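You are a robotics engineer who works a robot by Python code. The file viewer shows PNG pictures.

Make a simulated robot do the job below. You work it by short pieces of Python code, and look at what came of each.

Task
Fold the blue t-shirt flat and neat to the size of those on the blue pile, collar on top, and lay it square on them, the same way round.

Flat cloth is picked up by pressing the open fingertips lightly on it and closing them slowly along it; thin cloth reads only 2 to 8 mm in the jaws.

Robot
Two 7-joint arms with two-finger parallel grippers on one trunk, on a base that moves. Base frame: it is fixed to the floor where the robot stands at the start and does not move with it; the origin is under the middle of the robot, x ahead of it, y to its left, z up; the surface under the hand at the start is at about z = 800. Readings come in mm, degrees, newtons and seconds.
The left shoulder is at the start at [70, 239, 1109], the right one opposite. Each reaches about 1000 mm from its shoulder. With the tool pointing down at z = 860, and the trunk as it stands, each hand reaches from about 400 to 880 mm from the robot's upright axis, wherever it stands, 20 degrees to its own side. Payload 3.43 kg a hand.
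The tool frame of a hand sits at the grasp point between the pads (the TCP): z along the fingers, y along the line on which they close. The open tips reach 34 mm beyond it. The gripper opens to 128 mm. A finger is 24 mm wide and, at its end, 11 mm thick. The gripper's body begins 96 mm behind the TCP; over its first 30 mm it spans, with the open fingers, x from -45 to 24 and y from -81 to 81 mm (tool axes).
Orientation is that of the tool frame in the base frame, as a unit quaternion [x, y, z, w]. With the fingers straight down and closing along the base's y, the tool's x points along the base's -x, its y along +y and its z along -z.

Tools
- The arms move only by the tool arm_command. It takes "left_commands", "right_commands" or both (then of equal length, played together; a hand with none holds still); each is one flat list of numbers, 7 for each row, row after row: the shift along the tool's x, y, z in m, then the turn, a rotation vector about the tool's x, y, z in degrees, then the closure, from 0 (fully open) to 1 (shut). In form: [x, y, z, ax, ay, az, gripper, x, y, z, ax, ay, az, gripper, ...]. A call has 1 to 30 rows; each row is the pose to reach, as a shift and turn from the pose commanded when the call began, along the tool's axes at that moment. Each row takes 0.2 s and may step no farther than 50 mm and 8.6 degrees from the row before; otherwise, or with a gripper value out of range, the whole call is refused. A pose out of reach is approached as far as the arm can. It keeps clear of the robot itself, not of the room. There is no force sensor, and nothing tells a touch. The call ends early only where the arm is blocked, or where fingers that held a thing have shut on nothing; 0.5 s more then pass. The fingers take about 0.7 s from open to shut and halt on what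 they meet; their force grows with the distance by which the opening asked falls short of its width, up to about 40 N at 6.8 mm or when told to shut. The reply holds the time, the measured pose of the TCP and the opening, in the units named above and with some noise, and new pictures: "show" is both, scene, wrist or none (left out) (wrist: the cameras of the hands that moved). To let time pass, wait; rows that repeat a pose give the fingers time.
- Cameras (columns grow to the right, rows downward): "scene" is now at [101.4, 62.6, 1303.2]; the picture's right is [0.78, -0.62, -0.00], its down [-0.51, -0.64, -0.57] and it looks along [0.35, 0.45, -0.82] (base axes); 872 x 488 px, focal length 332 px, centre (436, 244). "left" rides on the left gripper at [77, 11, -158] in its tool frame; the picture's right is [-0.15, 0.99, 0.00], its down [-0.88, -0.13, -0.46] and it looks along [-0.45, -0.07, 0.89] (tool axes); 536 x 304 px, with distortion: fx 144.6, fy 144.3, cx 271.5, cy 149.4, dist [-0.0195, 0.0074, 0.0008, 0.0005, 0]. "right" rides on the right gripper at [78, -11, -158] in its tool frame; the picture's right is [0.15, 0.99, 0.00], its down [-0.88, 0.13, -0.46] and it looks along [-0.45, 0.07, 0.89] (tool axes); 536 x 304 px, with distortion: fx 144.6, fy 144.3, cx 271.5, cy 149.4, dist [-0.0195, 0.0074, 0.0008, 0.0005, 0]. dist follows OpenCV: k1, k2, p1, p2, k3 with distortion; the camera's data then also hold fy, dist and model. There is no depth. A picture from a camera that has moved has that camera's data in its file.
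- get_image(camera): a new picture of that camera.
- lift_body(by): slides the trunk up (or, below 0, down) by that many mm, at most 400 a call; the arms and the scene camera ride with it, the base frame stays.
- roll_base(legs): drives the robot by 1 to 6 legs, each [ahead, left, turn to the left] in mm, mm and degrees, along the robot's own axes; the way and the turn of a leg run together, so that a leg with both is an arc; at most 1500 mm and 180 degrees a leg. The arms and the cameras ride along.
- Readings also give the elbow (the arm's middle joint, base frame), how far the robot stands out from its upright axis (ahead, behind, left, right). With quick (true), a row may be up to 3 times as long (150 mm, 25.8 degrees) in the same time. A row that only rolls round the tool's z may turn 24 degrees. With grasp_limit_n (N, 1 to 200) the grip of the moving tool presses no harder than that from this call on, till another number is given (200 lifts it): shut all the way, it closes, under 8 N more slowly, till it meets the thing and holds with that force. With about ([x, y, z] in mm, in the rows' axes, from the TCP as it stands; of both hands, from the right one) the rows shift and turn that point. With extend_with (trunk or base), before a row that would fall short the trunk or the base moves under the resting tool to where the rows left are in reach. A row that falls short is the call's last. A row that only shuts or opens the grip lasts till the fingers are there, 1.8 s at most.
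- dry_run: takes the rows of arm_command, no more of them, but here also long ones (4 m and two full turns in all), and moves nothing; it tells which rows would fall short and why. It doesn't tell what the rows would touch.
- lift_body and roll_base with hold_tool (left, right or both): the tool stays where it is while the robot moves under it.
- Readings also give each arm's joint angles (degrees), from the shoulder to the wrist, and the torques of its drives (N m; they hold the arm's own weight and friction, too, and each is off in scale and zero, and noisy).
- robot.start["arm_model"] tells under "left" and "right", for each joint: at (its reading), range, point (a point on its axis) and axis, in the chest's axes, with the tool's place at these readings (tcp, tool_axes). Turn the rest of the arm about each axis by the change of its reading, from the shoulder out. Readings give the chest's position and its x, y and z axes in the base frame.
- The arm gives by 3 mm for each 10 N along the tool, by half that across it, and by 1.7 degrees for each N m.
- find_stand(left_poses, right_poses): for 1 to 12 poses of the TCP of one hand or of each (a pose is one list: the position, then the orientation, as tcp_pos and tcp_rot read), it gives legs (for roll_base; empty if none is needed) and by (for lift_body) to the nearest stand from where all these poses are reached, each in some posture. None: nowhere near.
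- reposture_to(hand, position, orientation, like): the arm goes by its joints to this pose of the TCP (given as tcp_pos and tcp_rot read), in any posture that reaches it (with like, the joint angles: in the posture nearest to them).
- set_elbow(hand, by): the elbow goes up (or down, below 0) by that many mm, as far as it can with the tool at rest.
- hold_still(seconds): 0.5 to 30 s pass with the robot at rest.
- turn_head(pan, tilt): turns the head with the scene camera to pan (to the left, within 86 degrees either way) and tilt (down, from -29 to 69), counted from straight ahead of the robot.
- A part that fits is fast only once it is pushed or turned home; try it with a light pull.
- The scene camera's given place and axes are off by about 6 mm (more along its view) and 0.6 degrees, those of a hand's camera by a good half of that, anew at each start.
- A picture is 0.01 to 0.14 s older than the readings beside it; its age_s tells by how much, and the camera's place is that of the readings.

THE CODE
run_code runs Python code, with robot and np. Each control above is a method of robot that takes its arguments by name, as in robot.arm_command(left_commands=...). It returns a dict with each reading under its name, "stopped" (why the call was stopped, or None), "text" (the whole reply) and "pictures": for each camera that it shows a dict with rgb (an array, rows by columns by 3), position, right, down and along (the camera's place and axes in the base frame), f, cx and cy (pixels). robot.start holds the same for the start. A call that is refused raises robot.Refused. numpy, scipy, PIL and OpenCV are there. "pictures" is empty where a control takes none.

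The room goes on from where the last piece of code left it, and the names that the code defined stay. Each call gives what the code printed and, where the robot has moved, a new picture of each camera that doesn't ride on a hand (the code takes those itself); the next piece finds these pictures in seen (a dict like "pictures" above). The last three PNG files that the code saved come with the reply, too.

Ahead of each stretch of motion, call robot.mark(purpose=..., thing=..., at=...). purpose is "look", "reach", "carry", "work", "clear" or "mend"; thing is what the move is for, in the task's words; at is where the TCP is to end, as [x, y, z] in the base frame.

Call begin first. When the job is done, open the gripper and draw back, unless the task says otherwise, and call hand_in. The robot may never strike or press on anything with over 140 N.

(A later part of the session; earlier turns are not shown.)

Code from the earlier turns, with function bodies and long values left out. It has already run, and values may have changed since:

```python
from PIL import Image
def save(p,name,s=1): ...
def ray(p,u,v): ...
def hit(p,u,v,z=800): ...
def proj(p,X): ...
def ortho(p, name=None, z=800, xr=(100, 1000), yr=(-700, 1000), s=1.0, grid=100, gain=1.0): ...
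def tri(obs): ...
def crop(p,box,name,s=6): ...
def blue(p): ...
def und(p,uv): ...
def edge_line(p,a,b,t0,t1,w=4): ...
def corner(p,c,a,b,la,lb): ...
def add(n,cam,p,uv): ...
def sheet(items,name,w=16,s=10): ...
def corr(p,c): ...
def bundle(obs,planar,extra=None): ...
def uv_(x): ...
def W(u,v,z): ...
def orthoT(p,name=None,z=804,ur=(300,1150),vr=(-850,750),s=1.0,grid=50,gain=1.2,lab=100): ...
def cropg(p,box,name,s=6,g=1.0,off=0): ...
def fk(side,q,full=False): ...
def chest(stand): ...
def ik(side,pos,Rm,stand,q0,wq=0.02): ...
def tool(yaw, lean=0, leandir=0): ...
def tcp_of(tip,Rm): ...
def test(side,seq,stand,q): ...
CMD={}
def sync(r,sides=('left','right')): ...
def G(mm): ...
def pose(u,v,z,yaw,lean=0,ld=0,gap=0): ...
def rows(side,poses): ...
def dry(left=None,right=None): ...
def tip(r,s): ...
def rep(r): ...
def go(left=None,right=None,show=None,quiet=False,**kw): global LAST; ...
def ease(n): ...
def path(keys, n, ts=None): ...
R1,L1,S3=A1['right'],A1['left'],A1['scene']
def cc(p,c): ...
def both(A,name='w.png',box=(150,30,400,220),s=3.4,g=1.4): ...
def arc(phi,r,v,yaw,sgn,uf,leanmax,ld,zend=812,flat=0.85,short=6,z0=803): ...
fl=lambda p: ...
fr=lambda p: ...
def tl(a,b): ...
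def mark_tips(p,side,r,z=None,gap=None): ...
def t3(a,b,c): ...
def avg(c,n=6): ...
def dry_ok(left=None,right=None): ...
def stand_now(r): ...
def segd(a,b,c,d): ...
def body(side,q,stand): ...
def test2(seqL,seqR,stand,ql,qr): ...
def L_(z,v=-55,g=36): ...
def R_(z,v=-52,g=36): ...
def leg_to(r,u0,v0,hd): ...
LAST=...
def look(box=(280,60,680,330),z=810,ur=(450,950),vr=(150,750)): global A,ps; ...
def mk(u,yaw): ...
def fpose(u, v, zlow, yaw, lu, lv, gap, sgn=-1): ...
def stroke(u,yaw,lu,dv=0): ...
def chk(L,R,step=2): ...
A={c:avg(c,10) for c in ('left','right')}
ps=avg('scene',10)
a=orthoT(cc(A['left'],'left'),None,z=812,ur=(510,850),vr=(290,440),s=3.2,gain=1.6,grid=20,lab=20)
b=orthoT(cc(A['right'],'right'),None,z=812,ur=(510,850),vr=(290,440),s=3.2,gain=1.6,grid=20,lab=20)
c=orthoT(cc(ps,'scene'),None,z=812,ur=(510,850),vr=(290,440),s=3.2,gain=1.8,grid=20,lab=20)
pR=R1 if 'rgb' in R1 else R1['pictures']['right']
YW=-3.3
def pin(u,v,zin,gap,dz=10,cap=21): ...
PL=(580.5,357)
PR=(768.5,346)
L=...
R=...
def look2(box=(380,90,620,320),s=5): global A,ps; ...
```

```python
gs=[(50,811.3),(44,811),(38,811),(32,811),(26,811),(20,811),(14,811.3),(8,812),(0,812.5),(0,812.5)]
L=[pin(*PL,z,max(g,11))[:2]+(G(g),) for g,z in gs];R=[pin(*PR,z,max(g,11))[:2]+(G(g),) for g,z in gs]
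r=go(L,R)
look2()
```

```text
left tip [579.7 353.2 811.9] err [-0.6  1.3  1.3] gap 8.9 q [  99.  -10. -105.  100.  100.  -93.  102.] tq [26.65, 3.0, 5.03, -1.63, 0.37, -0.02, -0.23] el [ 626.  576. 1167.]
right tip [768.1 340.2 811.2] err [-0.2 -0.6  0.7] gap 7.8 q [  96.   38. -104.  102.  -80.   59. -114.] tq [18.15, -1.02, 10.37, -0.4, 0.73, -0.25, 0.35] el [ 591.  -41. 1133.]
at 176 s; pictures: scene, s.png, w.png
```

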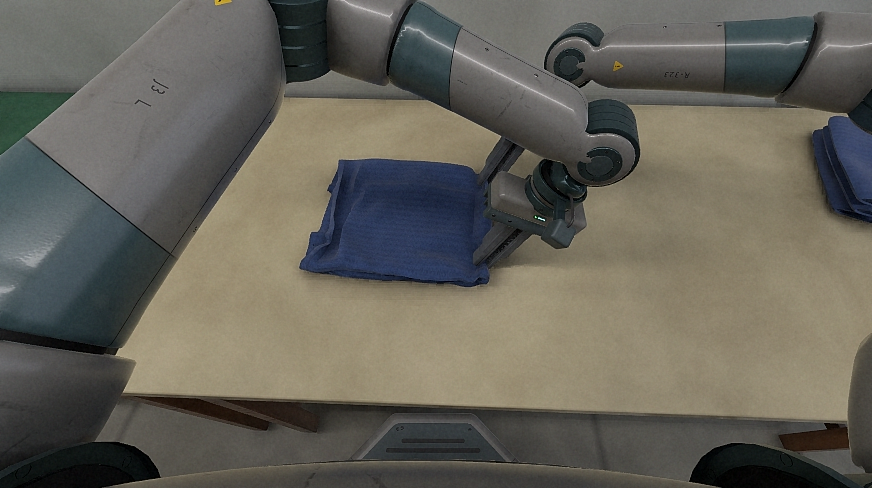

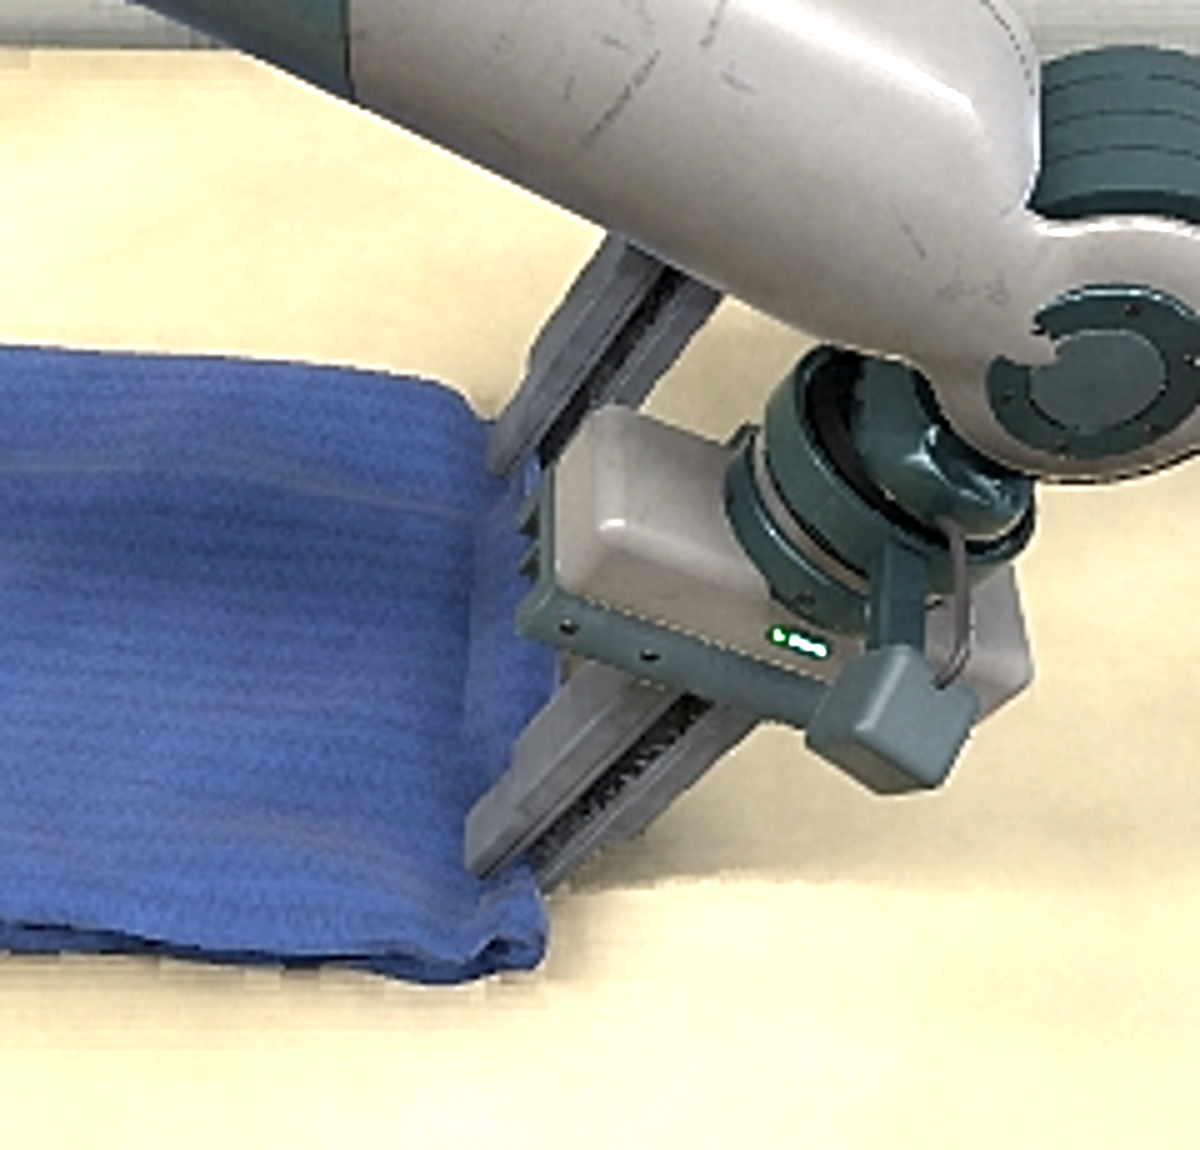

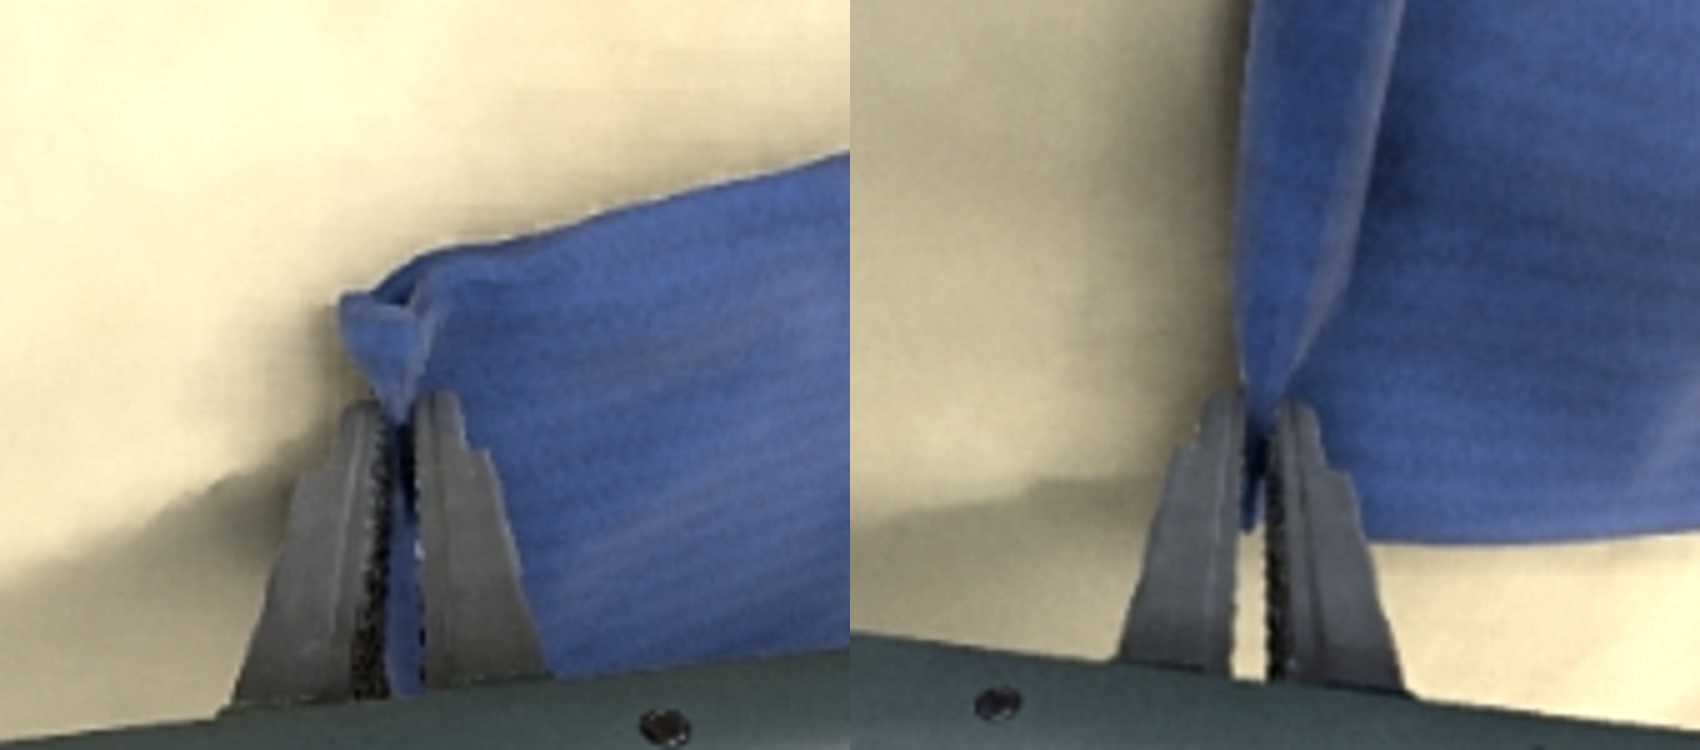

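```python
def pp(c,yaw,z,lean=0,half=94.15):
    # pair of poses about centre c (u,v); lean>0: body leans toward the pair's left (+v side)
    a=np.radians(yaw);n=np.array([np.cos(a),np.sin(a)]);c=np.array(c,float)
    ld=yaw+90 if lean>=0 else yaw-90
    return [(*(c-half*n),z,yaw,abs(lean),ld),(*(c+half*n),z,yaw,abs(lean),ld)]
bb=np.array([0.375,0.927]);C0=np.array([832,-378])-335*bb
keys=[pp(C0+s*bb,-22,857+h,l) for s,h,l in [(-30,345,0),(-10,300,3),(80,215,10),(200,100,18),(310,20,28)]]
for st in [(225,-285,-1.4,190),(210,-330,-1.4,190),(200,-300,-1.4,190)]:
    print(st);test2([k[0] for k in keys],[k[1] for k in keys],st,np.array(LAST['left_joint angles']),np.array(LAST['right_joint angles']))
```

```text
(225, -285, -1.4, 190)
(np.float64(607.8306400925369), np.float64(-681.0857892298919), 1202) [110. -19. -86.  67. 108. -95.  83.] 0 | [ 114.   38. -105.   82.  -71.   94. -133.] 0 clear 124
(np.float64(615.3306400925369), np.float64(-662.545789229892), 1157) [105. -14. -88.  77. 105. -89.  86.] 0 | [ 112.   36. -107.   84.  -74.   91. -130.] 0 clear 134
(np.float64(649.0806400925369), np.float64(-579.115789229892), 1072) [ 96.   3. -91.  99.  96. -78.  90.] 0 | [ 105.   23. -110.   82.  -79.   88. -120.] 0 clear 154
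(np.float64(694.0806400925369), np.float64(-467.875789229892), 957) [ 84.  23. -97. 112.  84. -65.  83.] 0 | [  94.    2. -114.   63.  -83.   87. -116.] 0 clear 161
(np.float64(735.3306400925369), np.float64(-365.905789229892), 877) [ 74.  42. -98. 111.  85. -52.  61.] 0 | [  74.  -20.  -90.   27. -119.   99. -127.] 23 clear 140
(210, -330, -1.4, 190)
(np.float64(607.8306400925369), np.float64(-681.0857892298919), 1202) [109. -12. -86.  77. 109. -94.  86.] 0 | [ 114.   34. -104.   82.  -70.   93. -129.] 0 clear 134
(np.float64(615.3306400925369), np.float64(-662.545789229892), 1157) [105.  -7. -88.  86. 105. -88.  88.] 0 | [ 111.   31. -106.   83.  -73.   90. -126.] 0 clear 142
(np.float64(649.0806400925369), np.float64(-579.115789229892), 1072) [ 96.   9. -91. 105.  96. -78.  90.] 0 | [ 105.   18. -110.   79.  -78.   87. -117.] 0 clear 158
(np.float64(694.0806400925369), np.float64(-467.875789229892), 957) [ 84.  30. -96. 115.  84. -66.  80.] 0 | [  93.   -4. -114.   55.  -81.   88. -117.] 0 clear 159
(np.float64(735.3306400925369), np.float64(-365.905789229892), 877) [ 73.  47. -97. 111.  88. -53.  54.] 0 | [  74.  -20.  -90.   32. -118.   99. -122.] 50 clear 150
(200, -300, -1.4, 190)
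(np.float64(607.8306400925369), np.float64(-681.0857892298919), 1202) [109. -16. -86.  69. 108. -95.  81.] 0 | [ 113.   34. -104.   77.  -71.   94. -134.] 0 clear 122
(np.float64(615.3306400925369), np.float64(-662.545789229892), 1157) [105. -11. -88.  78. 105. -89.  84.] 0 | [ 111.   32. -106.   79.  -74.   91. -131.] 0 clear 131
(np.float64(649.0806400925369), np.float64(-579.115789229892), 1072) [ 96.   6. -91.  98.  96. -78.  87.] 0 | [ 104.   19. -110.   75.  -78.   88. -122.] 0 clear 150
(np.float64(694.0806400925369), np.float64(-467.875789229892), 957) [ 84.  26. -96. 110.  86. -66.  79.] 0 | [  93.   -3. -114.   53.  -82.   88. -120.] 0 clear 153
(np.float64(735.3306400925369), np.float64(-365.905789229892), 877) [ 73.  43. -96. 108.  89. -53.  55.] 0 | [  74.  -20.  -90.   28. -118.   97. -127.] 46 clear 141
at 176 s; pictures: none, as the robot has not moved
```

```python
keys=[pp(C0+s*bb,-22,857+h,l) for s,h,l in [(-35,345,4),(-10,300,6),(80,215,10),(200,100,16),(315,20,22),(335,20,10)]]
keys=[[tuple(round(float(x),1) for x in k) for k in kk] for kk in keys]
for st in [(235,-250,-1.4,170),(235,-270,-1.4,170),(220,-230,-4,170),(225,-280,3,170)]:
    print(st);test2([k[0] for k in keys],[k[1] for k in keys],st,np.array(LAST['left_joint angles']),np.array(LAST['right_joint angles']))
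```

```text
(235, -250, -1.4, 170)
(606.0, -685.7, 1202.0) [115. -20. -90.  65. 115. -86.  80.] 15 | [ 117.   39. -106.   79.  -73.   98. -137.] 0 clear 131
(615.3, -662.5, 1157.0) [111. -17. -93.  71. 113. -82.  82.] 0 | [ 114.   37. -108.   82.  -75.   95. -133.] 0 clear 126
(649.1, -579.1, 1072.0) [104.  -3. -98.  93. 105. -71.  88.] 0 | [ 107.   27. -110.   82.  -79.   89. -123.] 0 clear 148
(694.1, -467.9, 957.0) [  94.   16. -105.  109.   91.  -59.   87.] 0 | [  96.    8. -113.   69.  -83.   86. -116.] 0 clear 161
(737.2, -361.3, 877.0) [  86.   33. -110.  112.   85.  -49.   73.] 0 | [  84.  -16. -116.   34.  -85.   90. -125.] 0 clear 144
(744.7, -342.7, 877.0) [  91.   28. -113.  112.   84.  -58.   79.] 0 | [  86.   -8. -111.   46.  -84.   81. -120.] 0 clear 153
(235, -270, -1.4, 170)
(606.0, -685.7, 1202.0) [111. -20. -85.  66. 110. -92.  82.] 0 | [ 117.   38. -106.   81.  -72.   98. -135.] 0 clear 121
(615.3, -662.5, 1157.0) [107. -14. -87.  76. 107. -86.  86.] 0 | [ 114.   36. -107.   84.  -75.   94. -130.] 0 clear 132
(649.1, -579.1, 1072.0) [ 99.   0. -92.  97.  99. -77.  91.] 0 | [ 107.   25. -110.   83.  -78.   89. -120.] 0 clear 153
(694.1, -467.9, 957.0) [ 88.  20. -98. 111.  86. -66.  87.] 0 | [  96.    6. -113.   69.  -82.   86. -115.] 0 clear 163
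(737.2, -361.3, 877.0) [  80.   37. -102.  114.   83.  -56.   71.] 0 | [  83.  -19. -117.   30.  -85.   90. -125.] 0 clear 142
(744.7, -342.7, 877.0) [  84.   33. -105.  114.   80.  -66.   77.] 0 | [  86.  -10. -111.   44.  -83.   81. -120.] 0 clear 154
(220, -230, -4, 170)
(606.0, -685.7, 1202.0) [113. -20. -90.  60. 114. -88.  78.] 14 | [ 115.   34. -106.   70.  -73.   98. -143.] 0 clear 114
(615.3, -662.5, 1157.0) [110. -17. -92.  67. 112. -84.  80.] 0 | [ 112.   32. -107.   74.  -75.   95. -139.] 0 clear 111
(649.1, -579.1, 1072.0) [103.  -1. -97.  89. 104. -73.  86.] 0 | [ 105.   23. -109.   75.  -79.   89. -129.] 0 clear 135
(694.1, -467.9, 957.0) [  93.   17. -104.  106.   91.  -61.   85.] 0 | [  95.    4. -113.   61.  -83.   87. -123.] 0 clear 148
(737.2, -361.3, 877.0) [  85.   34. -108.  110.   86.  -51.   72.] 0 | [  77.  -20.  -91.   22. -113.   95. -134.] 7 clear 122
(744.7, -342.7, 877.0) [  89.   29. -111.  109.   84.  -60.   78.] 0 | [  77.  -13.  -85.   33. -110.   91. -131.] 0 clear 131
(225, -280, 3, 170)
(606.0, -685.7, 1202.0) [116. -20. -90.  68. 117. -85.  79.] 16 | [ 118.   43. -107.   84.  -73.   99. -132.] 0 clear 145
(615.3, -662.5, 1157.0) [112. -18. -93.  73. 114. -81.  80.] 0 | [ 115.   41. -108.   87.  -75.   95. -128.] 0 clear 138
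(649.1, -579.1, 1072.0) [105.  -3. -98.  94. 106. -70.  85.] 0 | [ 107.   30. -110.   86.  -79.   89. -118.] 0 clear 157
(694.1, -467.9, 957.0) [  95.   15. -106.  108.   93.  -58.   82.] 0 | [  96.   11. -113.   71.  -83.   86. -112.] 0 clear 167
(737.2, -361.3, 877.0) [  87.   31. -111.  109.   89.  -49.   66.] 0 | [  84.  -13. -116.   35.  -84.   90. -122.] 0 clear 150
(744.7, -342.7, 877.0) [  91.   26. -114.  110.   86.  -58.   73.] 0 | [  86.   -5. -111.   48.  -83.   81. -117.] 0 clear 159
at 176 s; pictures: none, as the robot has not moved
```

```python
c0=np.array([674.3,346.4])
def pps(c,yaw,z,lean=0,half=94.15): return [pose(*k) for k in pp(c,yaw,z,lean,half)]
K=[pps(c0+[0,-2],YW,850,-19,94.6),pps(c0+[4,-12],YW,930,-12,95),pps(c0+[12,-45],YW,1035,0,95)]
L=path([CMD['left']]+[k[0] for k in K],13);R=path([CMD['right']]+[k[1] for k in K],13)
if dry_ok(L,R):
    robot.mark(purpose='carry',thing='folded blue t-shirt, lifted by its fold end',at=[float(x) for x in L[-1][0]+[0,0,170]])
    r=go(L,R)
    p1=avg('scene',3);cropg(p1,(280,0,680,300),'s1.png',4,1.7)
    if r['left_finger_gap']>5 and r['right_finger_gap']>5 and not r['stopped']:
        r=robot.lift_body(by=170);LAST=r;sync(r);rep(r)
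        ps=avg('scene',5);cropg(ps,(380,0,780,300),'s.png',4,1.9)
        A={c:avg(c,4) for c in ('left','right')}
        both(A,'w.png',box=(150,0,400,200),s=3.4,g=1.6)
```

```text
left tip [ 591.5  308.4 1034.9] err [ 0.1  1.5 -0.1] gap 7.8 q [112.   0. -82.  98. 113. -94.  95.] tq [28.22, 4.8, 7.04, -4.22, 0.12, 0.23, -0.14] el [ 606.  645. 1273.]
right tip [ 781.3  296.  1034.4] err [ 0.   0.  -0.6] gap 7.3 q [ 118.   29. -103.   89.  -66.   91. -116.] tq [21.05, -2.1, 11.31, -2.97, 0.4, 0.13, 0.16] el [ 581.   20. 1286.]
left tip [ 592.   308.  1203.8] err [0. 0. 0.] gap 7.8 q [112.   0. -83.  98. 113. -93.  95.] tq [29.52, 4.7, 6.99, -3.95, 0.24, 0.18, -0.12] el [ 606.  645. 1444.]
right tip [ 781.5  295.6 1203.7] err [0. 0. 0.] gap 7.3 q [ 118.   29. -103.   89.  -66.   91. -116.] tq [22.17, -1.08, 12.15, -2.76, 0.5, 0.01, 0.12] el [ 582.   20. 1456.]
at 184 s; pictures: scene, s1.png, s.png, w.png
```

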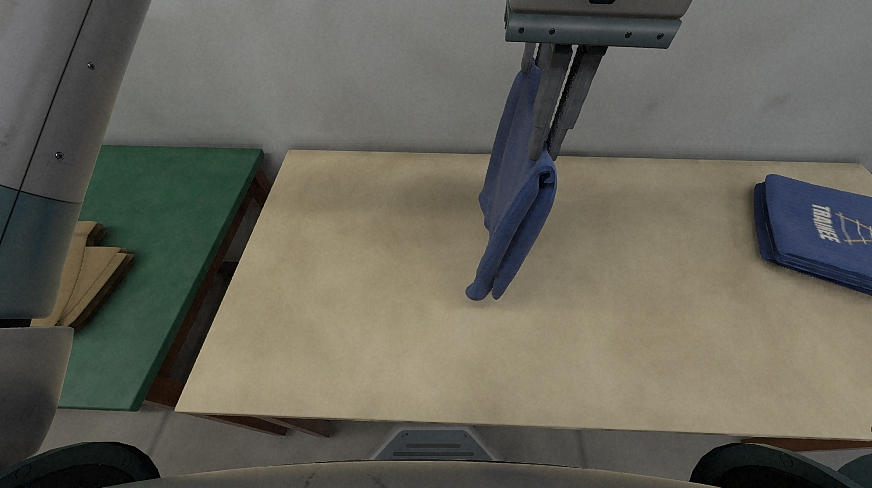

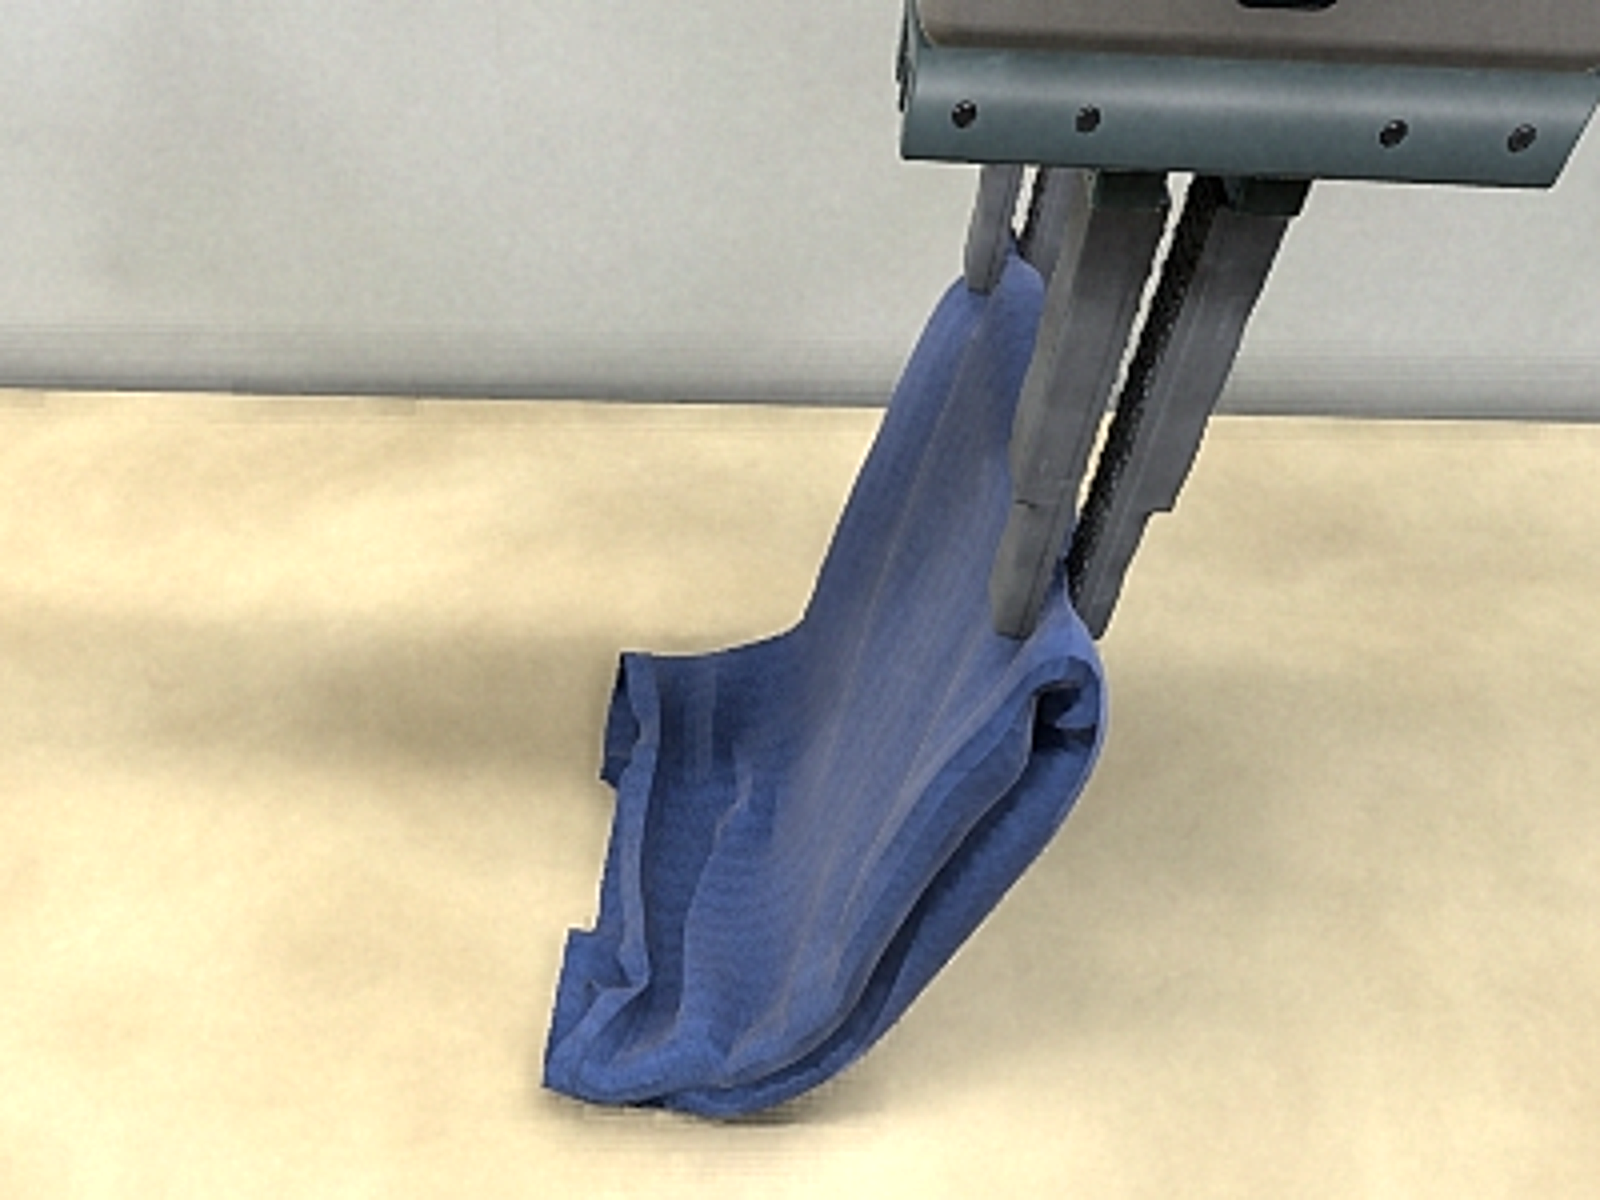

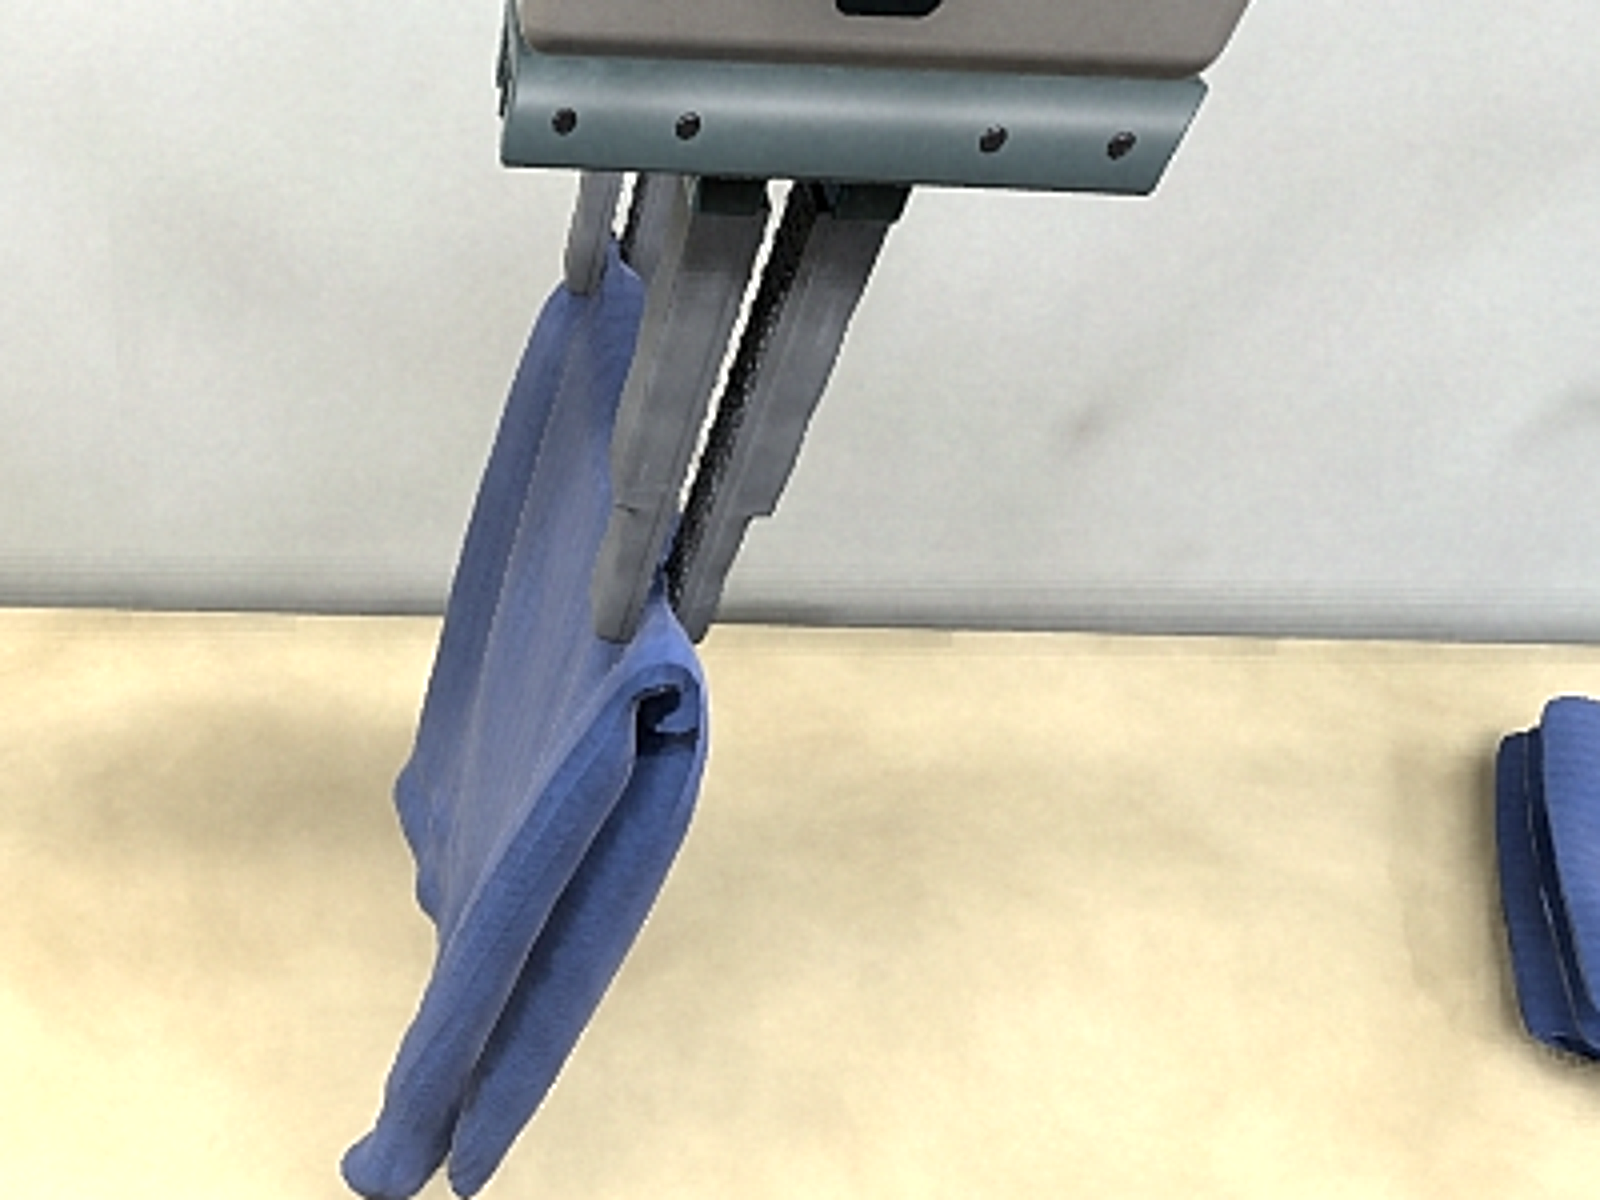

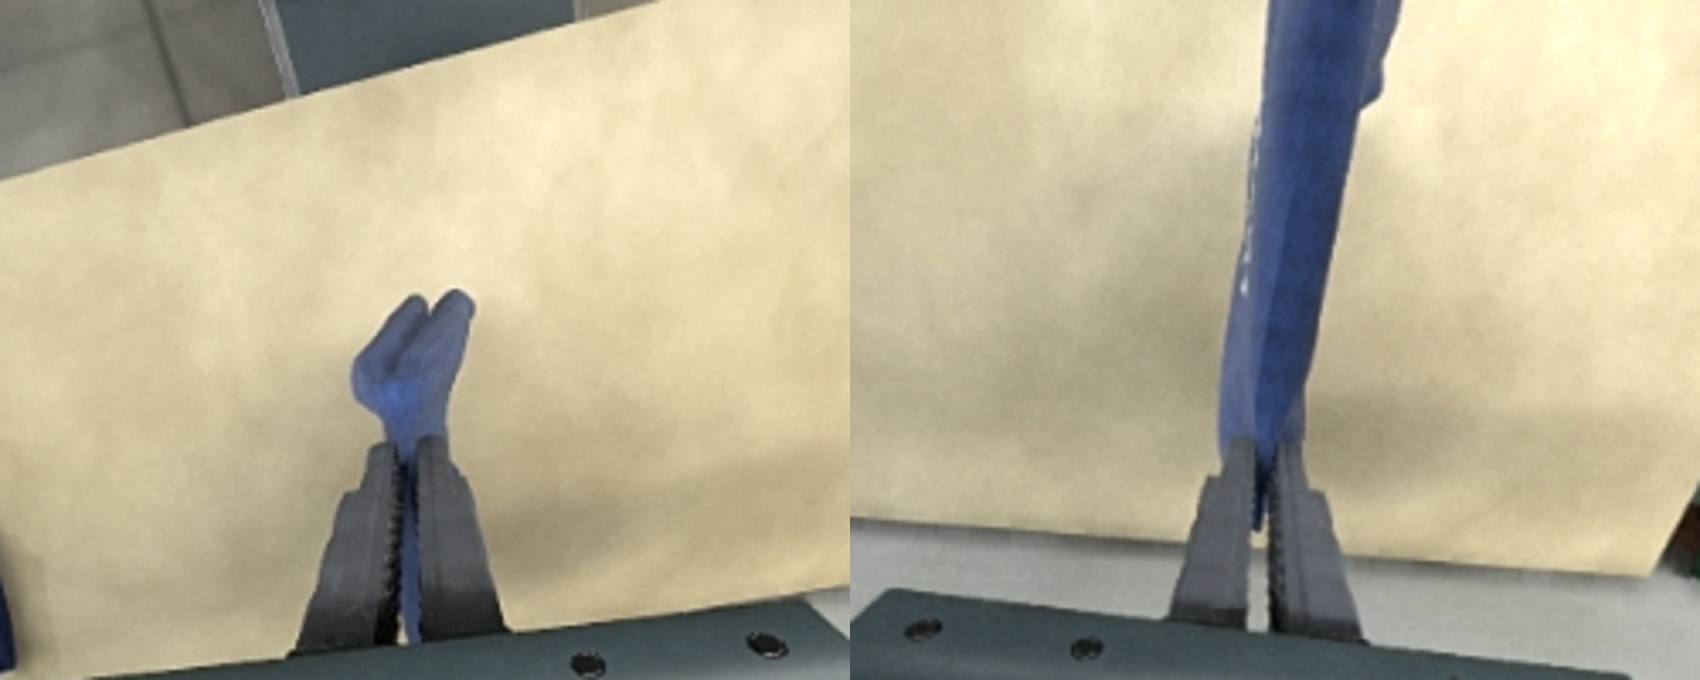

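```python
ps=avg('scene',10);A={c:avg(c,8) for c in ('left','right')}
cropg(ps,(450,170,570,310),'s.png',8,2.2)
cropg(A['left'],(240,70,310,140),'w.png',12,1.8)
for n,p in [('scene',cc(ps,'scene')),('left',cc(A['left'],'left'))]: print(n,uv_(np.array(p['position'])).round())
```

```text
scene [ 280.  420. 1465.]
left [ 517.  324. 1395.]
at 184 s; pictures: s.png, w.png
```

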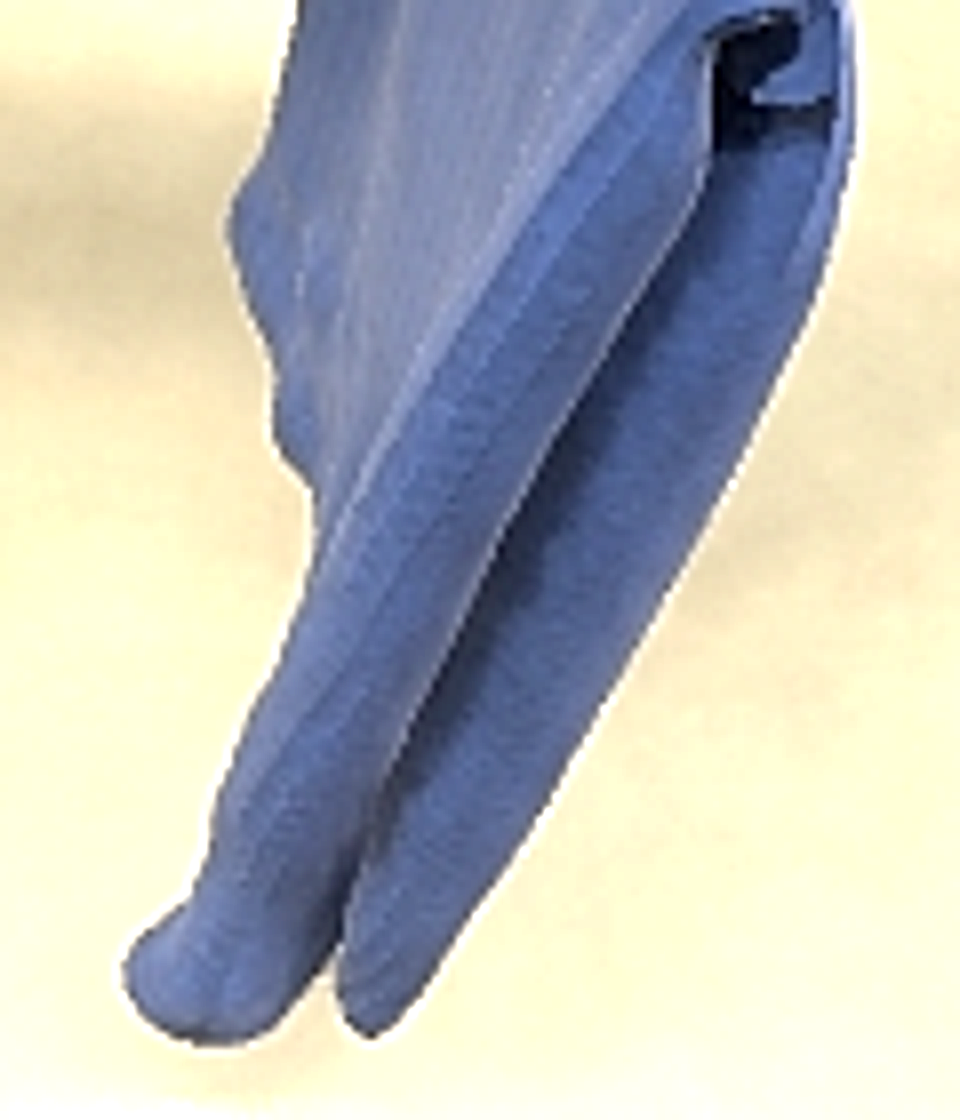

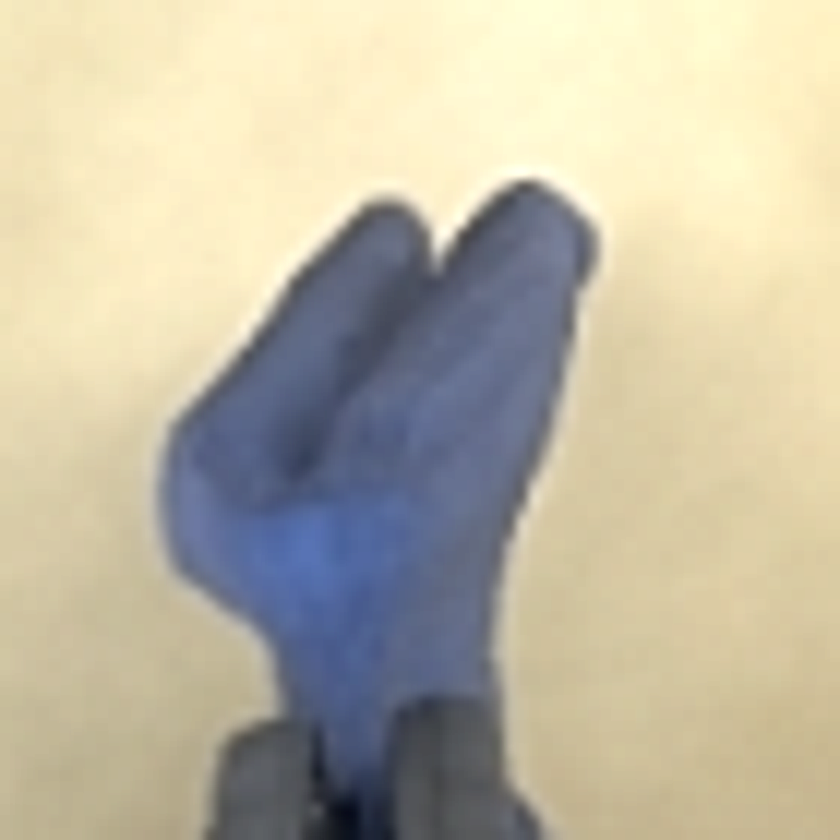

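```python
S=cc(ps,'scene');Lc=cc(A['left'],'left')
for a,b in [((476.9,300.3),(283.7,84.8)),((496.1,299.4),(272.2,86.2))]:
    X,e=tri([(S,*a),(Lc,*b)]);print(uv_(X).round(1),e)
print(leg_to(LAST,235,-270,-1.4), stand_now(LAST))
orthoT(S,'o.png',z=858,ur=(550,1050),vr=(-700,-250),s=2.2,gain=1.8)
Image.fromarray(np.clip(np.vstack([A['left']['rgb'],A['right']['rgb']])*1.4,0,255).astype(np.uint8)).resize((1340,1520),Image.BICUBIC).save('w2.png')
```

```text
[549.7 355.  897.2] [array([-1.6, -0.8]), array([-1. , -0.2])]
[546.1 320.  909.5] [array([-0.9, -0.4]), array([-0.5, -0.1])]
[176.07468826381452, -674.0016157208341, -18.7] (np.float64(146.98905946111893), np.float64(417.9259221425917), 17.3, 169.5)
at 184 s; pictures: o.png, w2.png
```

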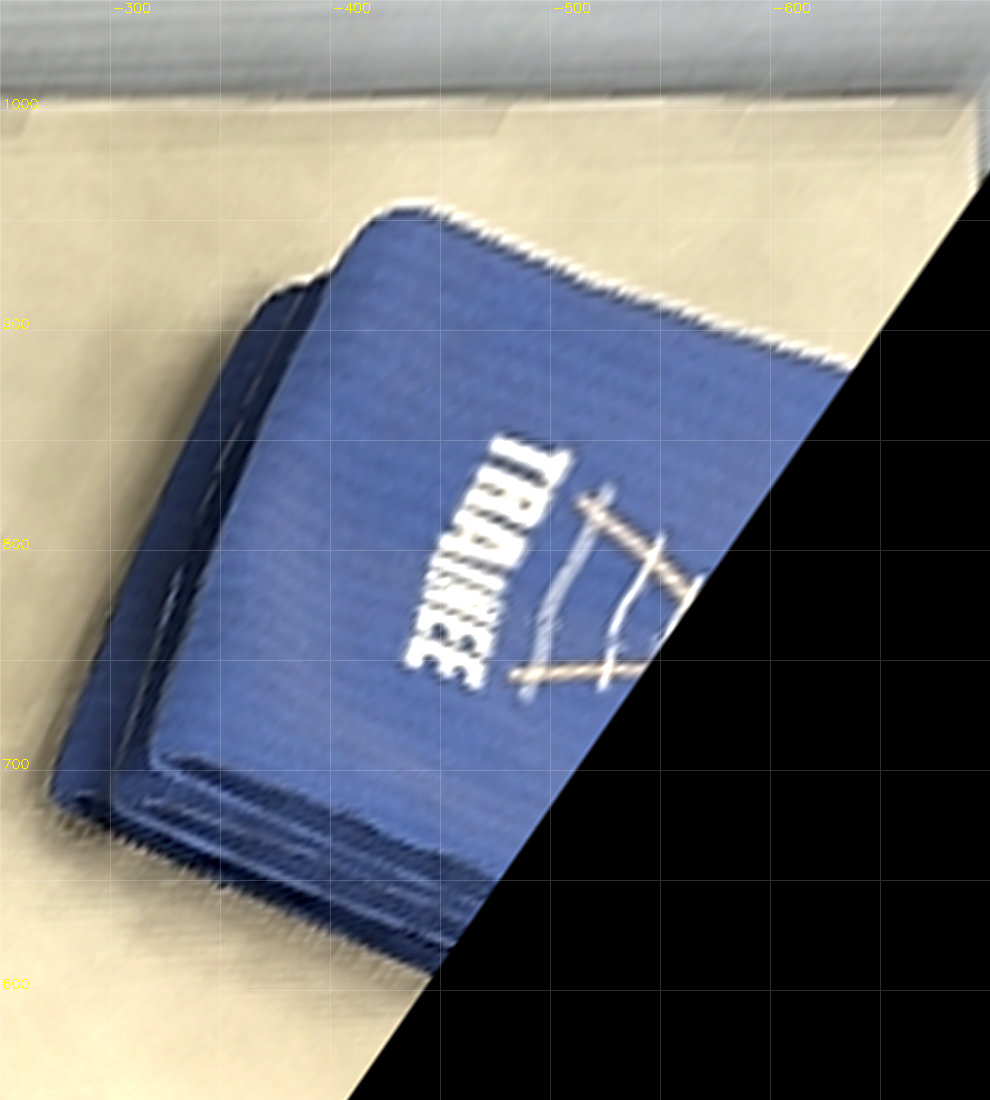

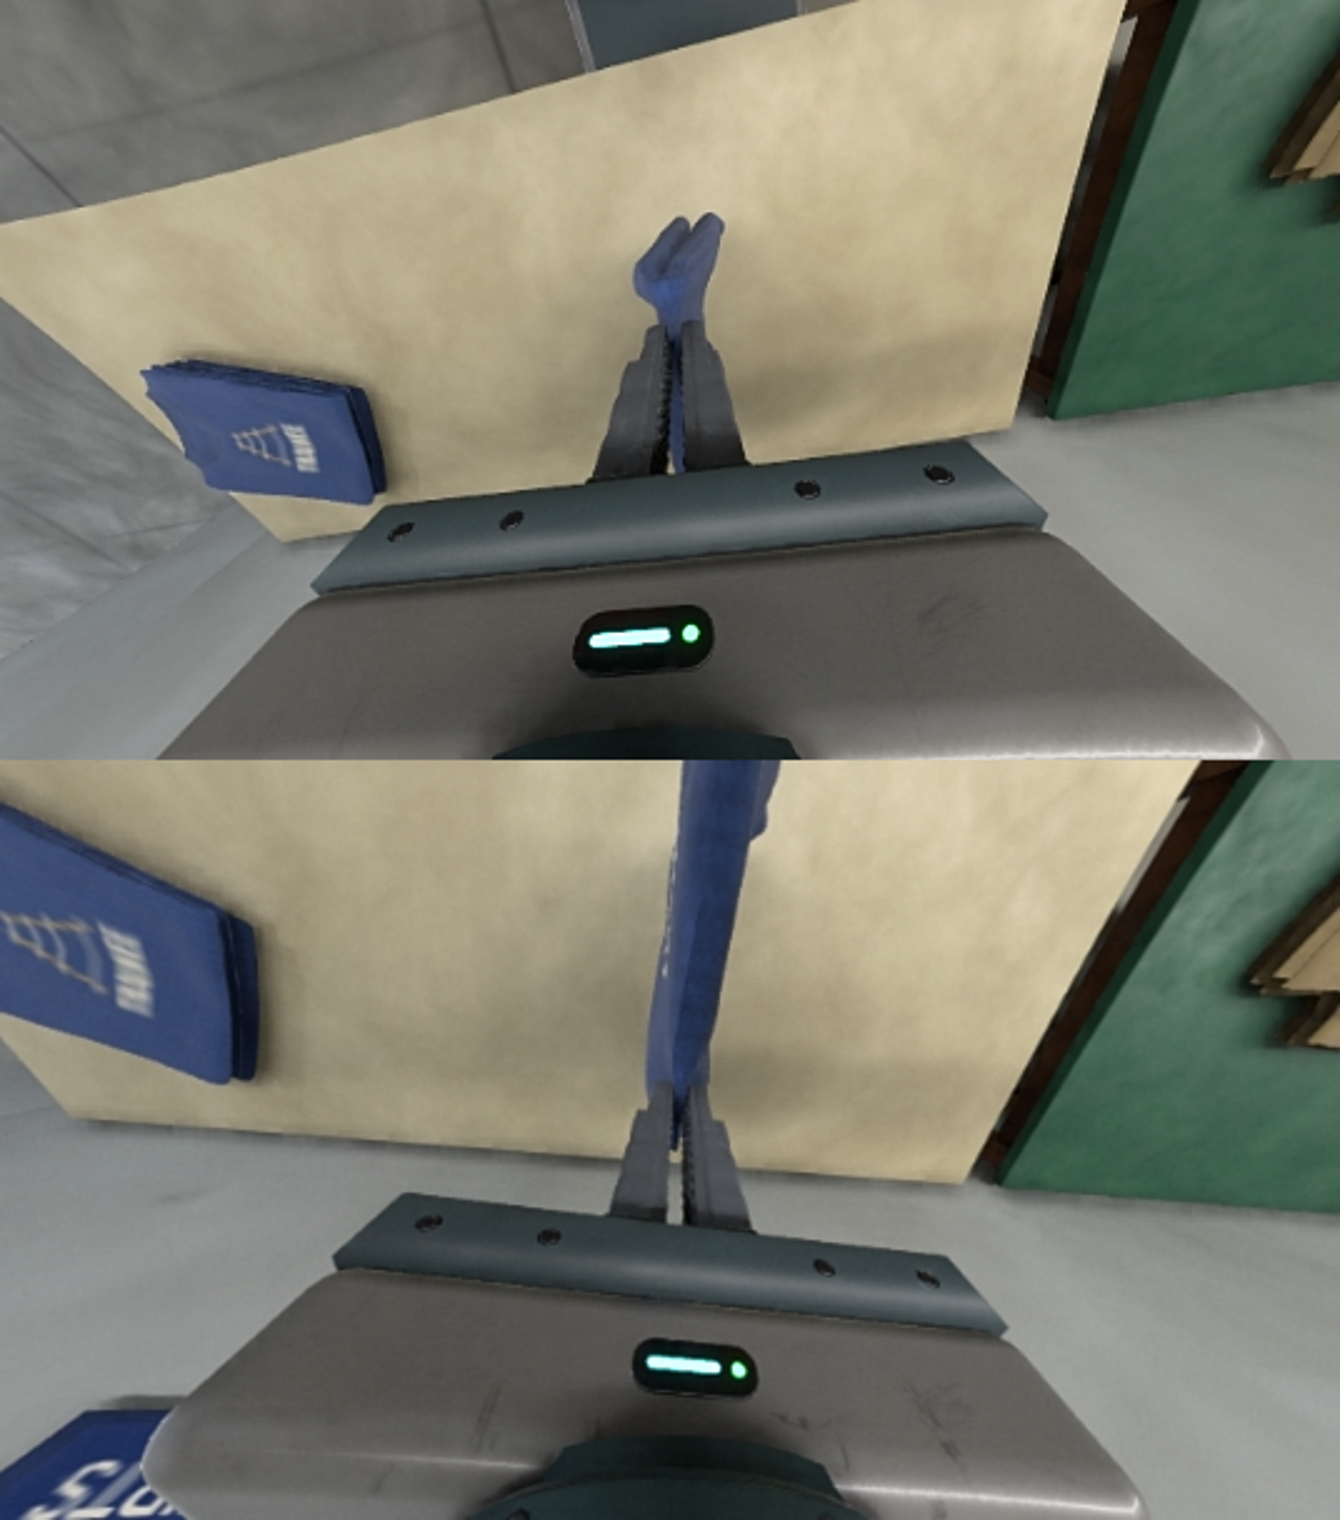

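```python
robot.mark(purpose='carry',thing='folded blue t-shirt to the blue pile',at=[float(x) for x in W(620,-515,1238)])
r=robot.roll_base(legs=[leg_to(LAST,235,-270,-1.4)]);LAST=r;print(r['stopped']);sync(r);rep(r);print(stand_now(r))
ps=avg('scene',8);A={c:avg(c,6) for c in ('left','right')}
Image.fromarray(np.clip(np.vstack([A['left']['rgb'],A['right']['rgb']])*1.4,0,255).astype(np.uint8)).resize((1340,1520),Image.BICUBIC).save('w2.png')
cropg(ps,(330,60,750,370),'s.png',4,1.8)
```

```text
None
left tip [ 614.4 -516.7 1205.4] err [0. 0. 0.] gap 7.8 q [112.   0. -83.  99. 113. -93.  95.] tq [28.13, 3.48, 6.51, -4.5, 0.05, 0.23, -0.2] el [ 738. -204. 1445.]
right tip [ 789.  -591.1 1205.5] err [0. 0. 0.] gap 7.3 q [ 118.   28. -103.   89.  -66.   91. -116.] tq [20.32, 0.25, 10.52, -3.72, 0.36, -0.12, 0.16] el [ 510. -786. 1457.]
(np.float64(234.79080940131442), np.float64(-265.7747087679256), -2.2, 169.5999999999999)
at 190 s; pictures: scene, w2.png, s.png
```

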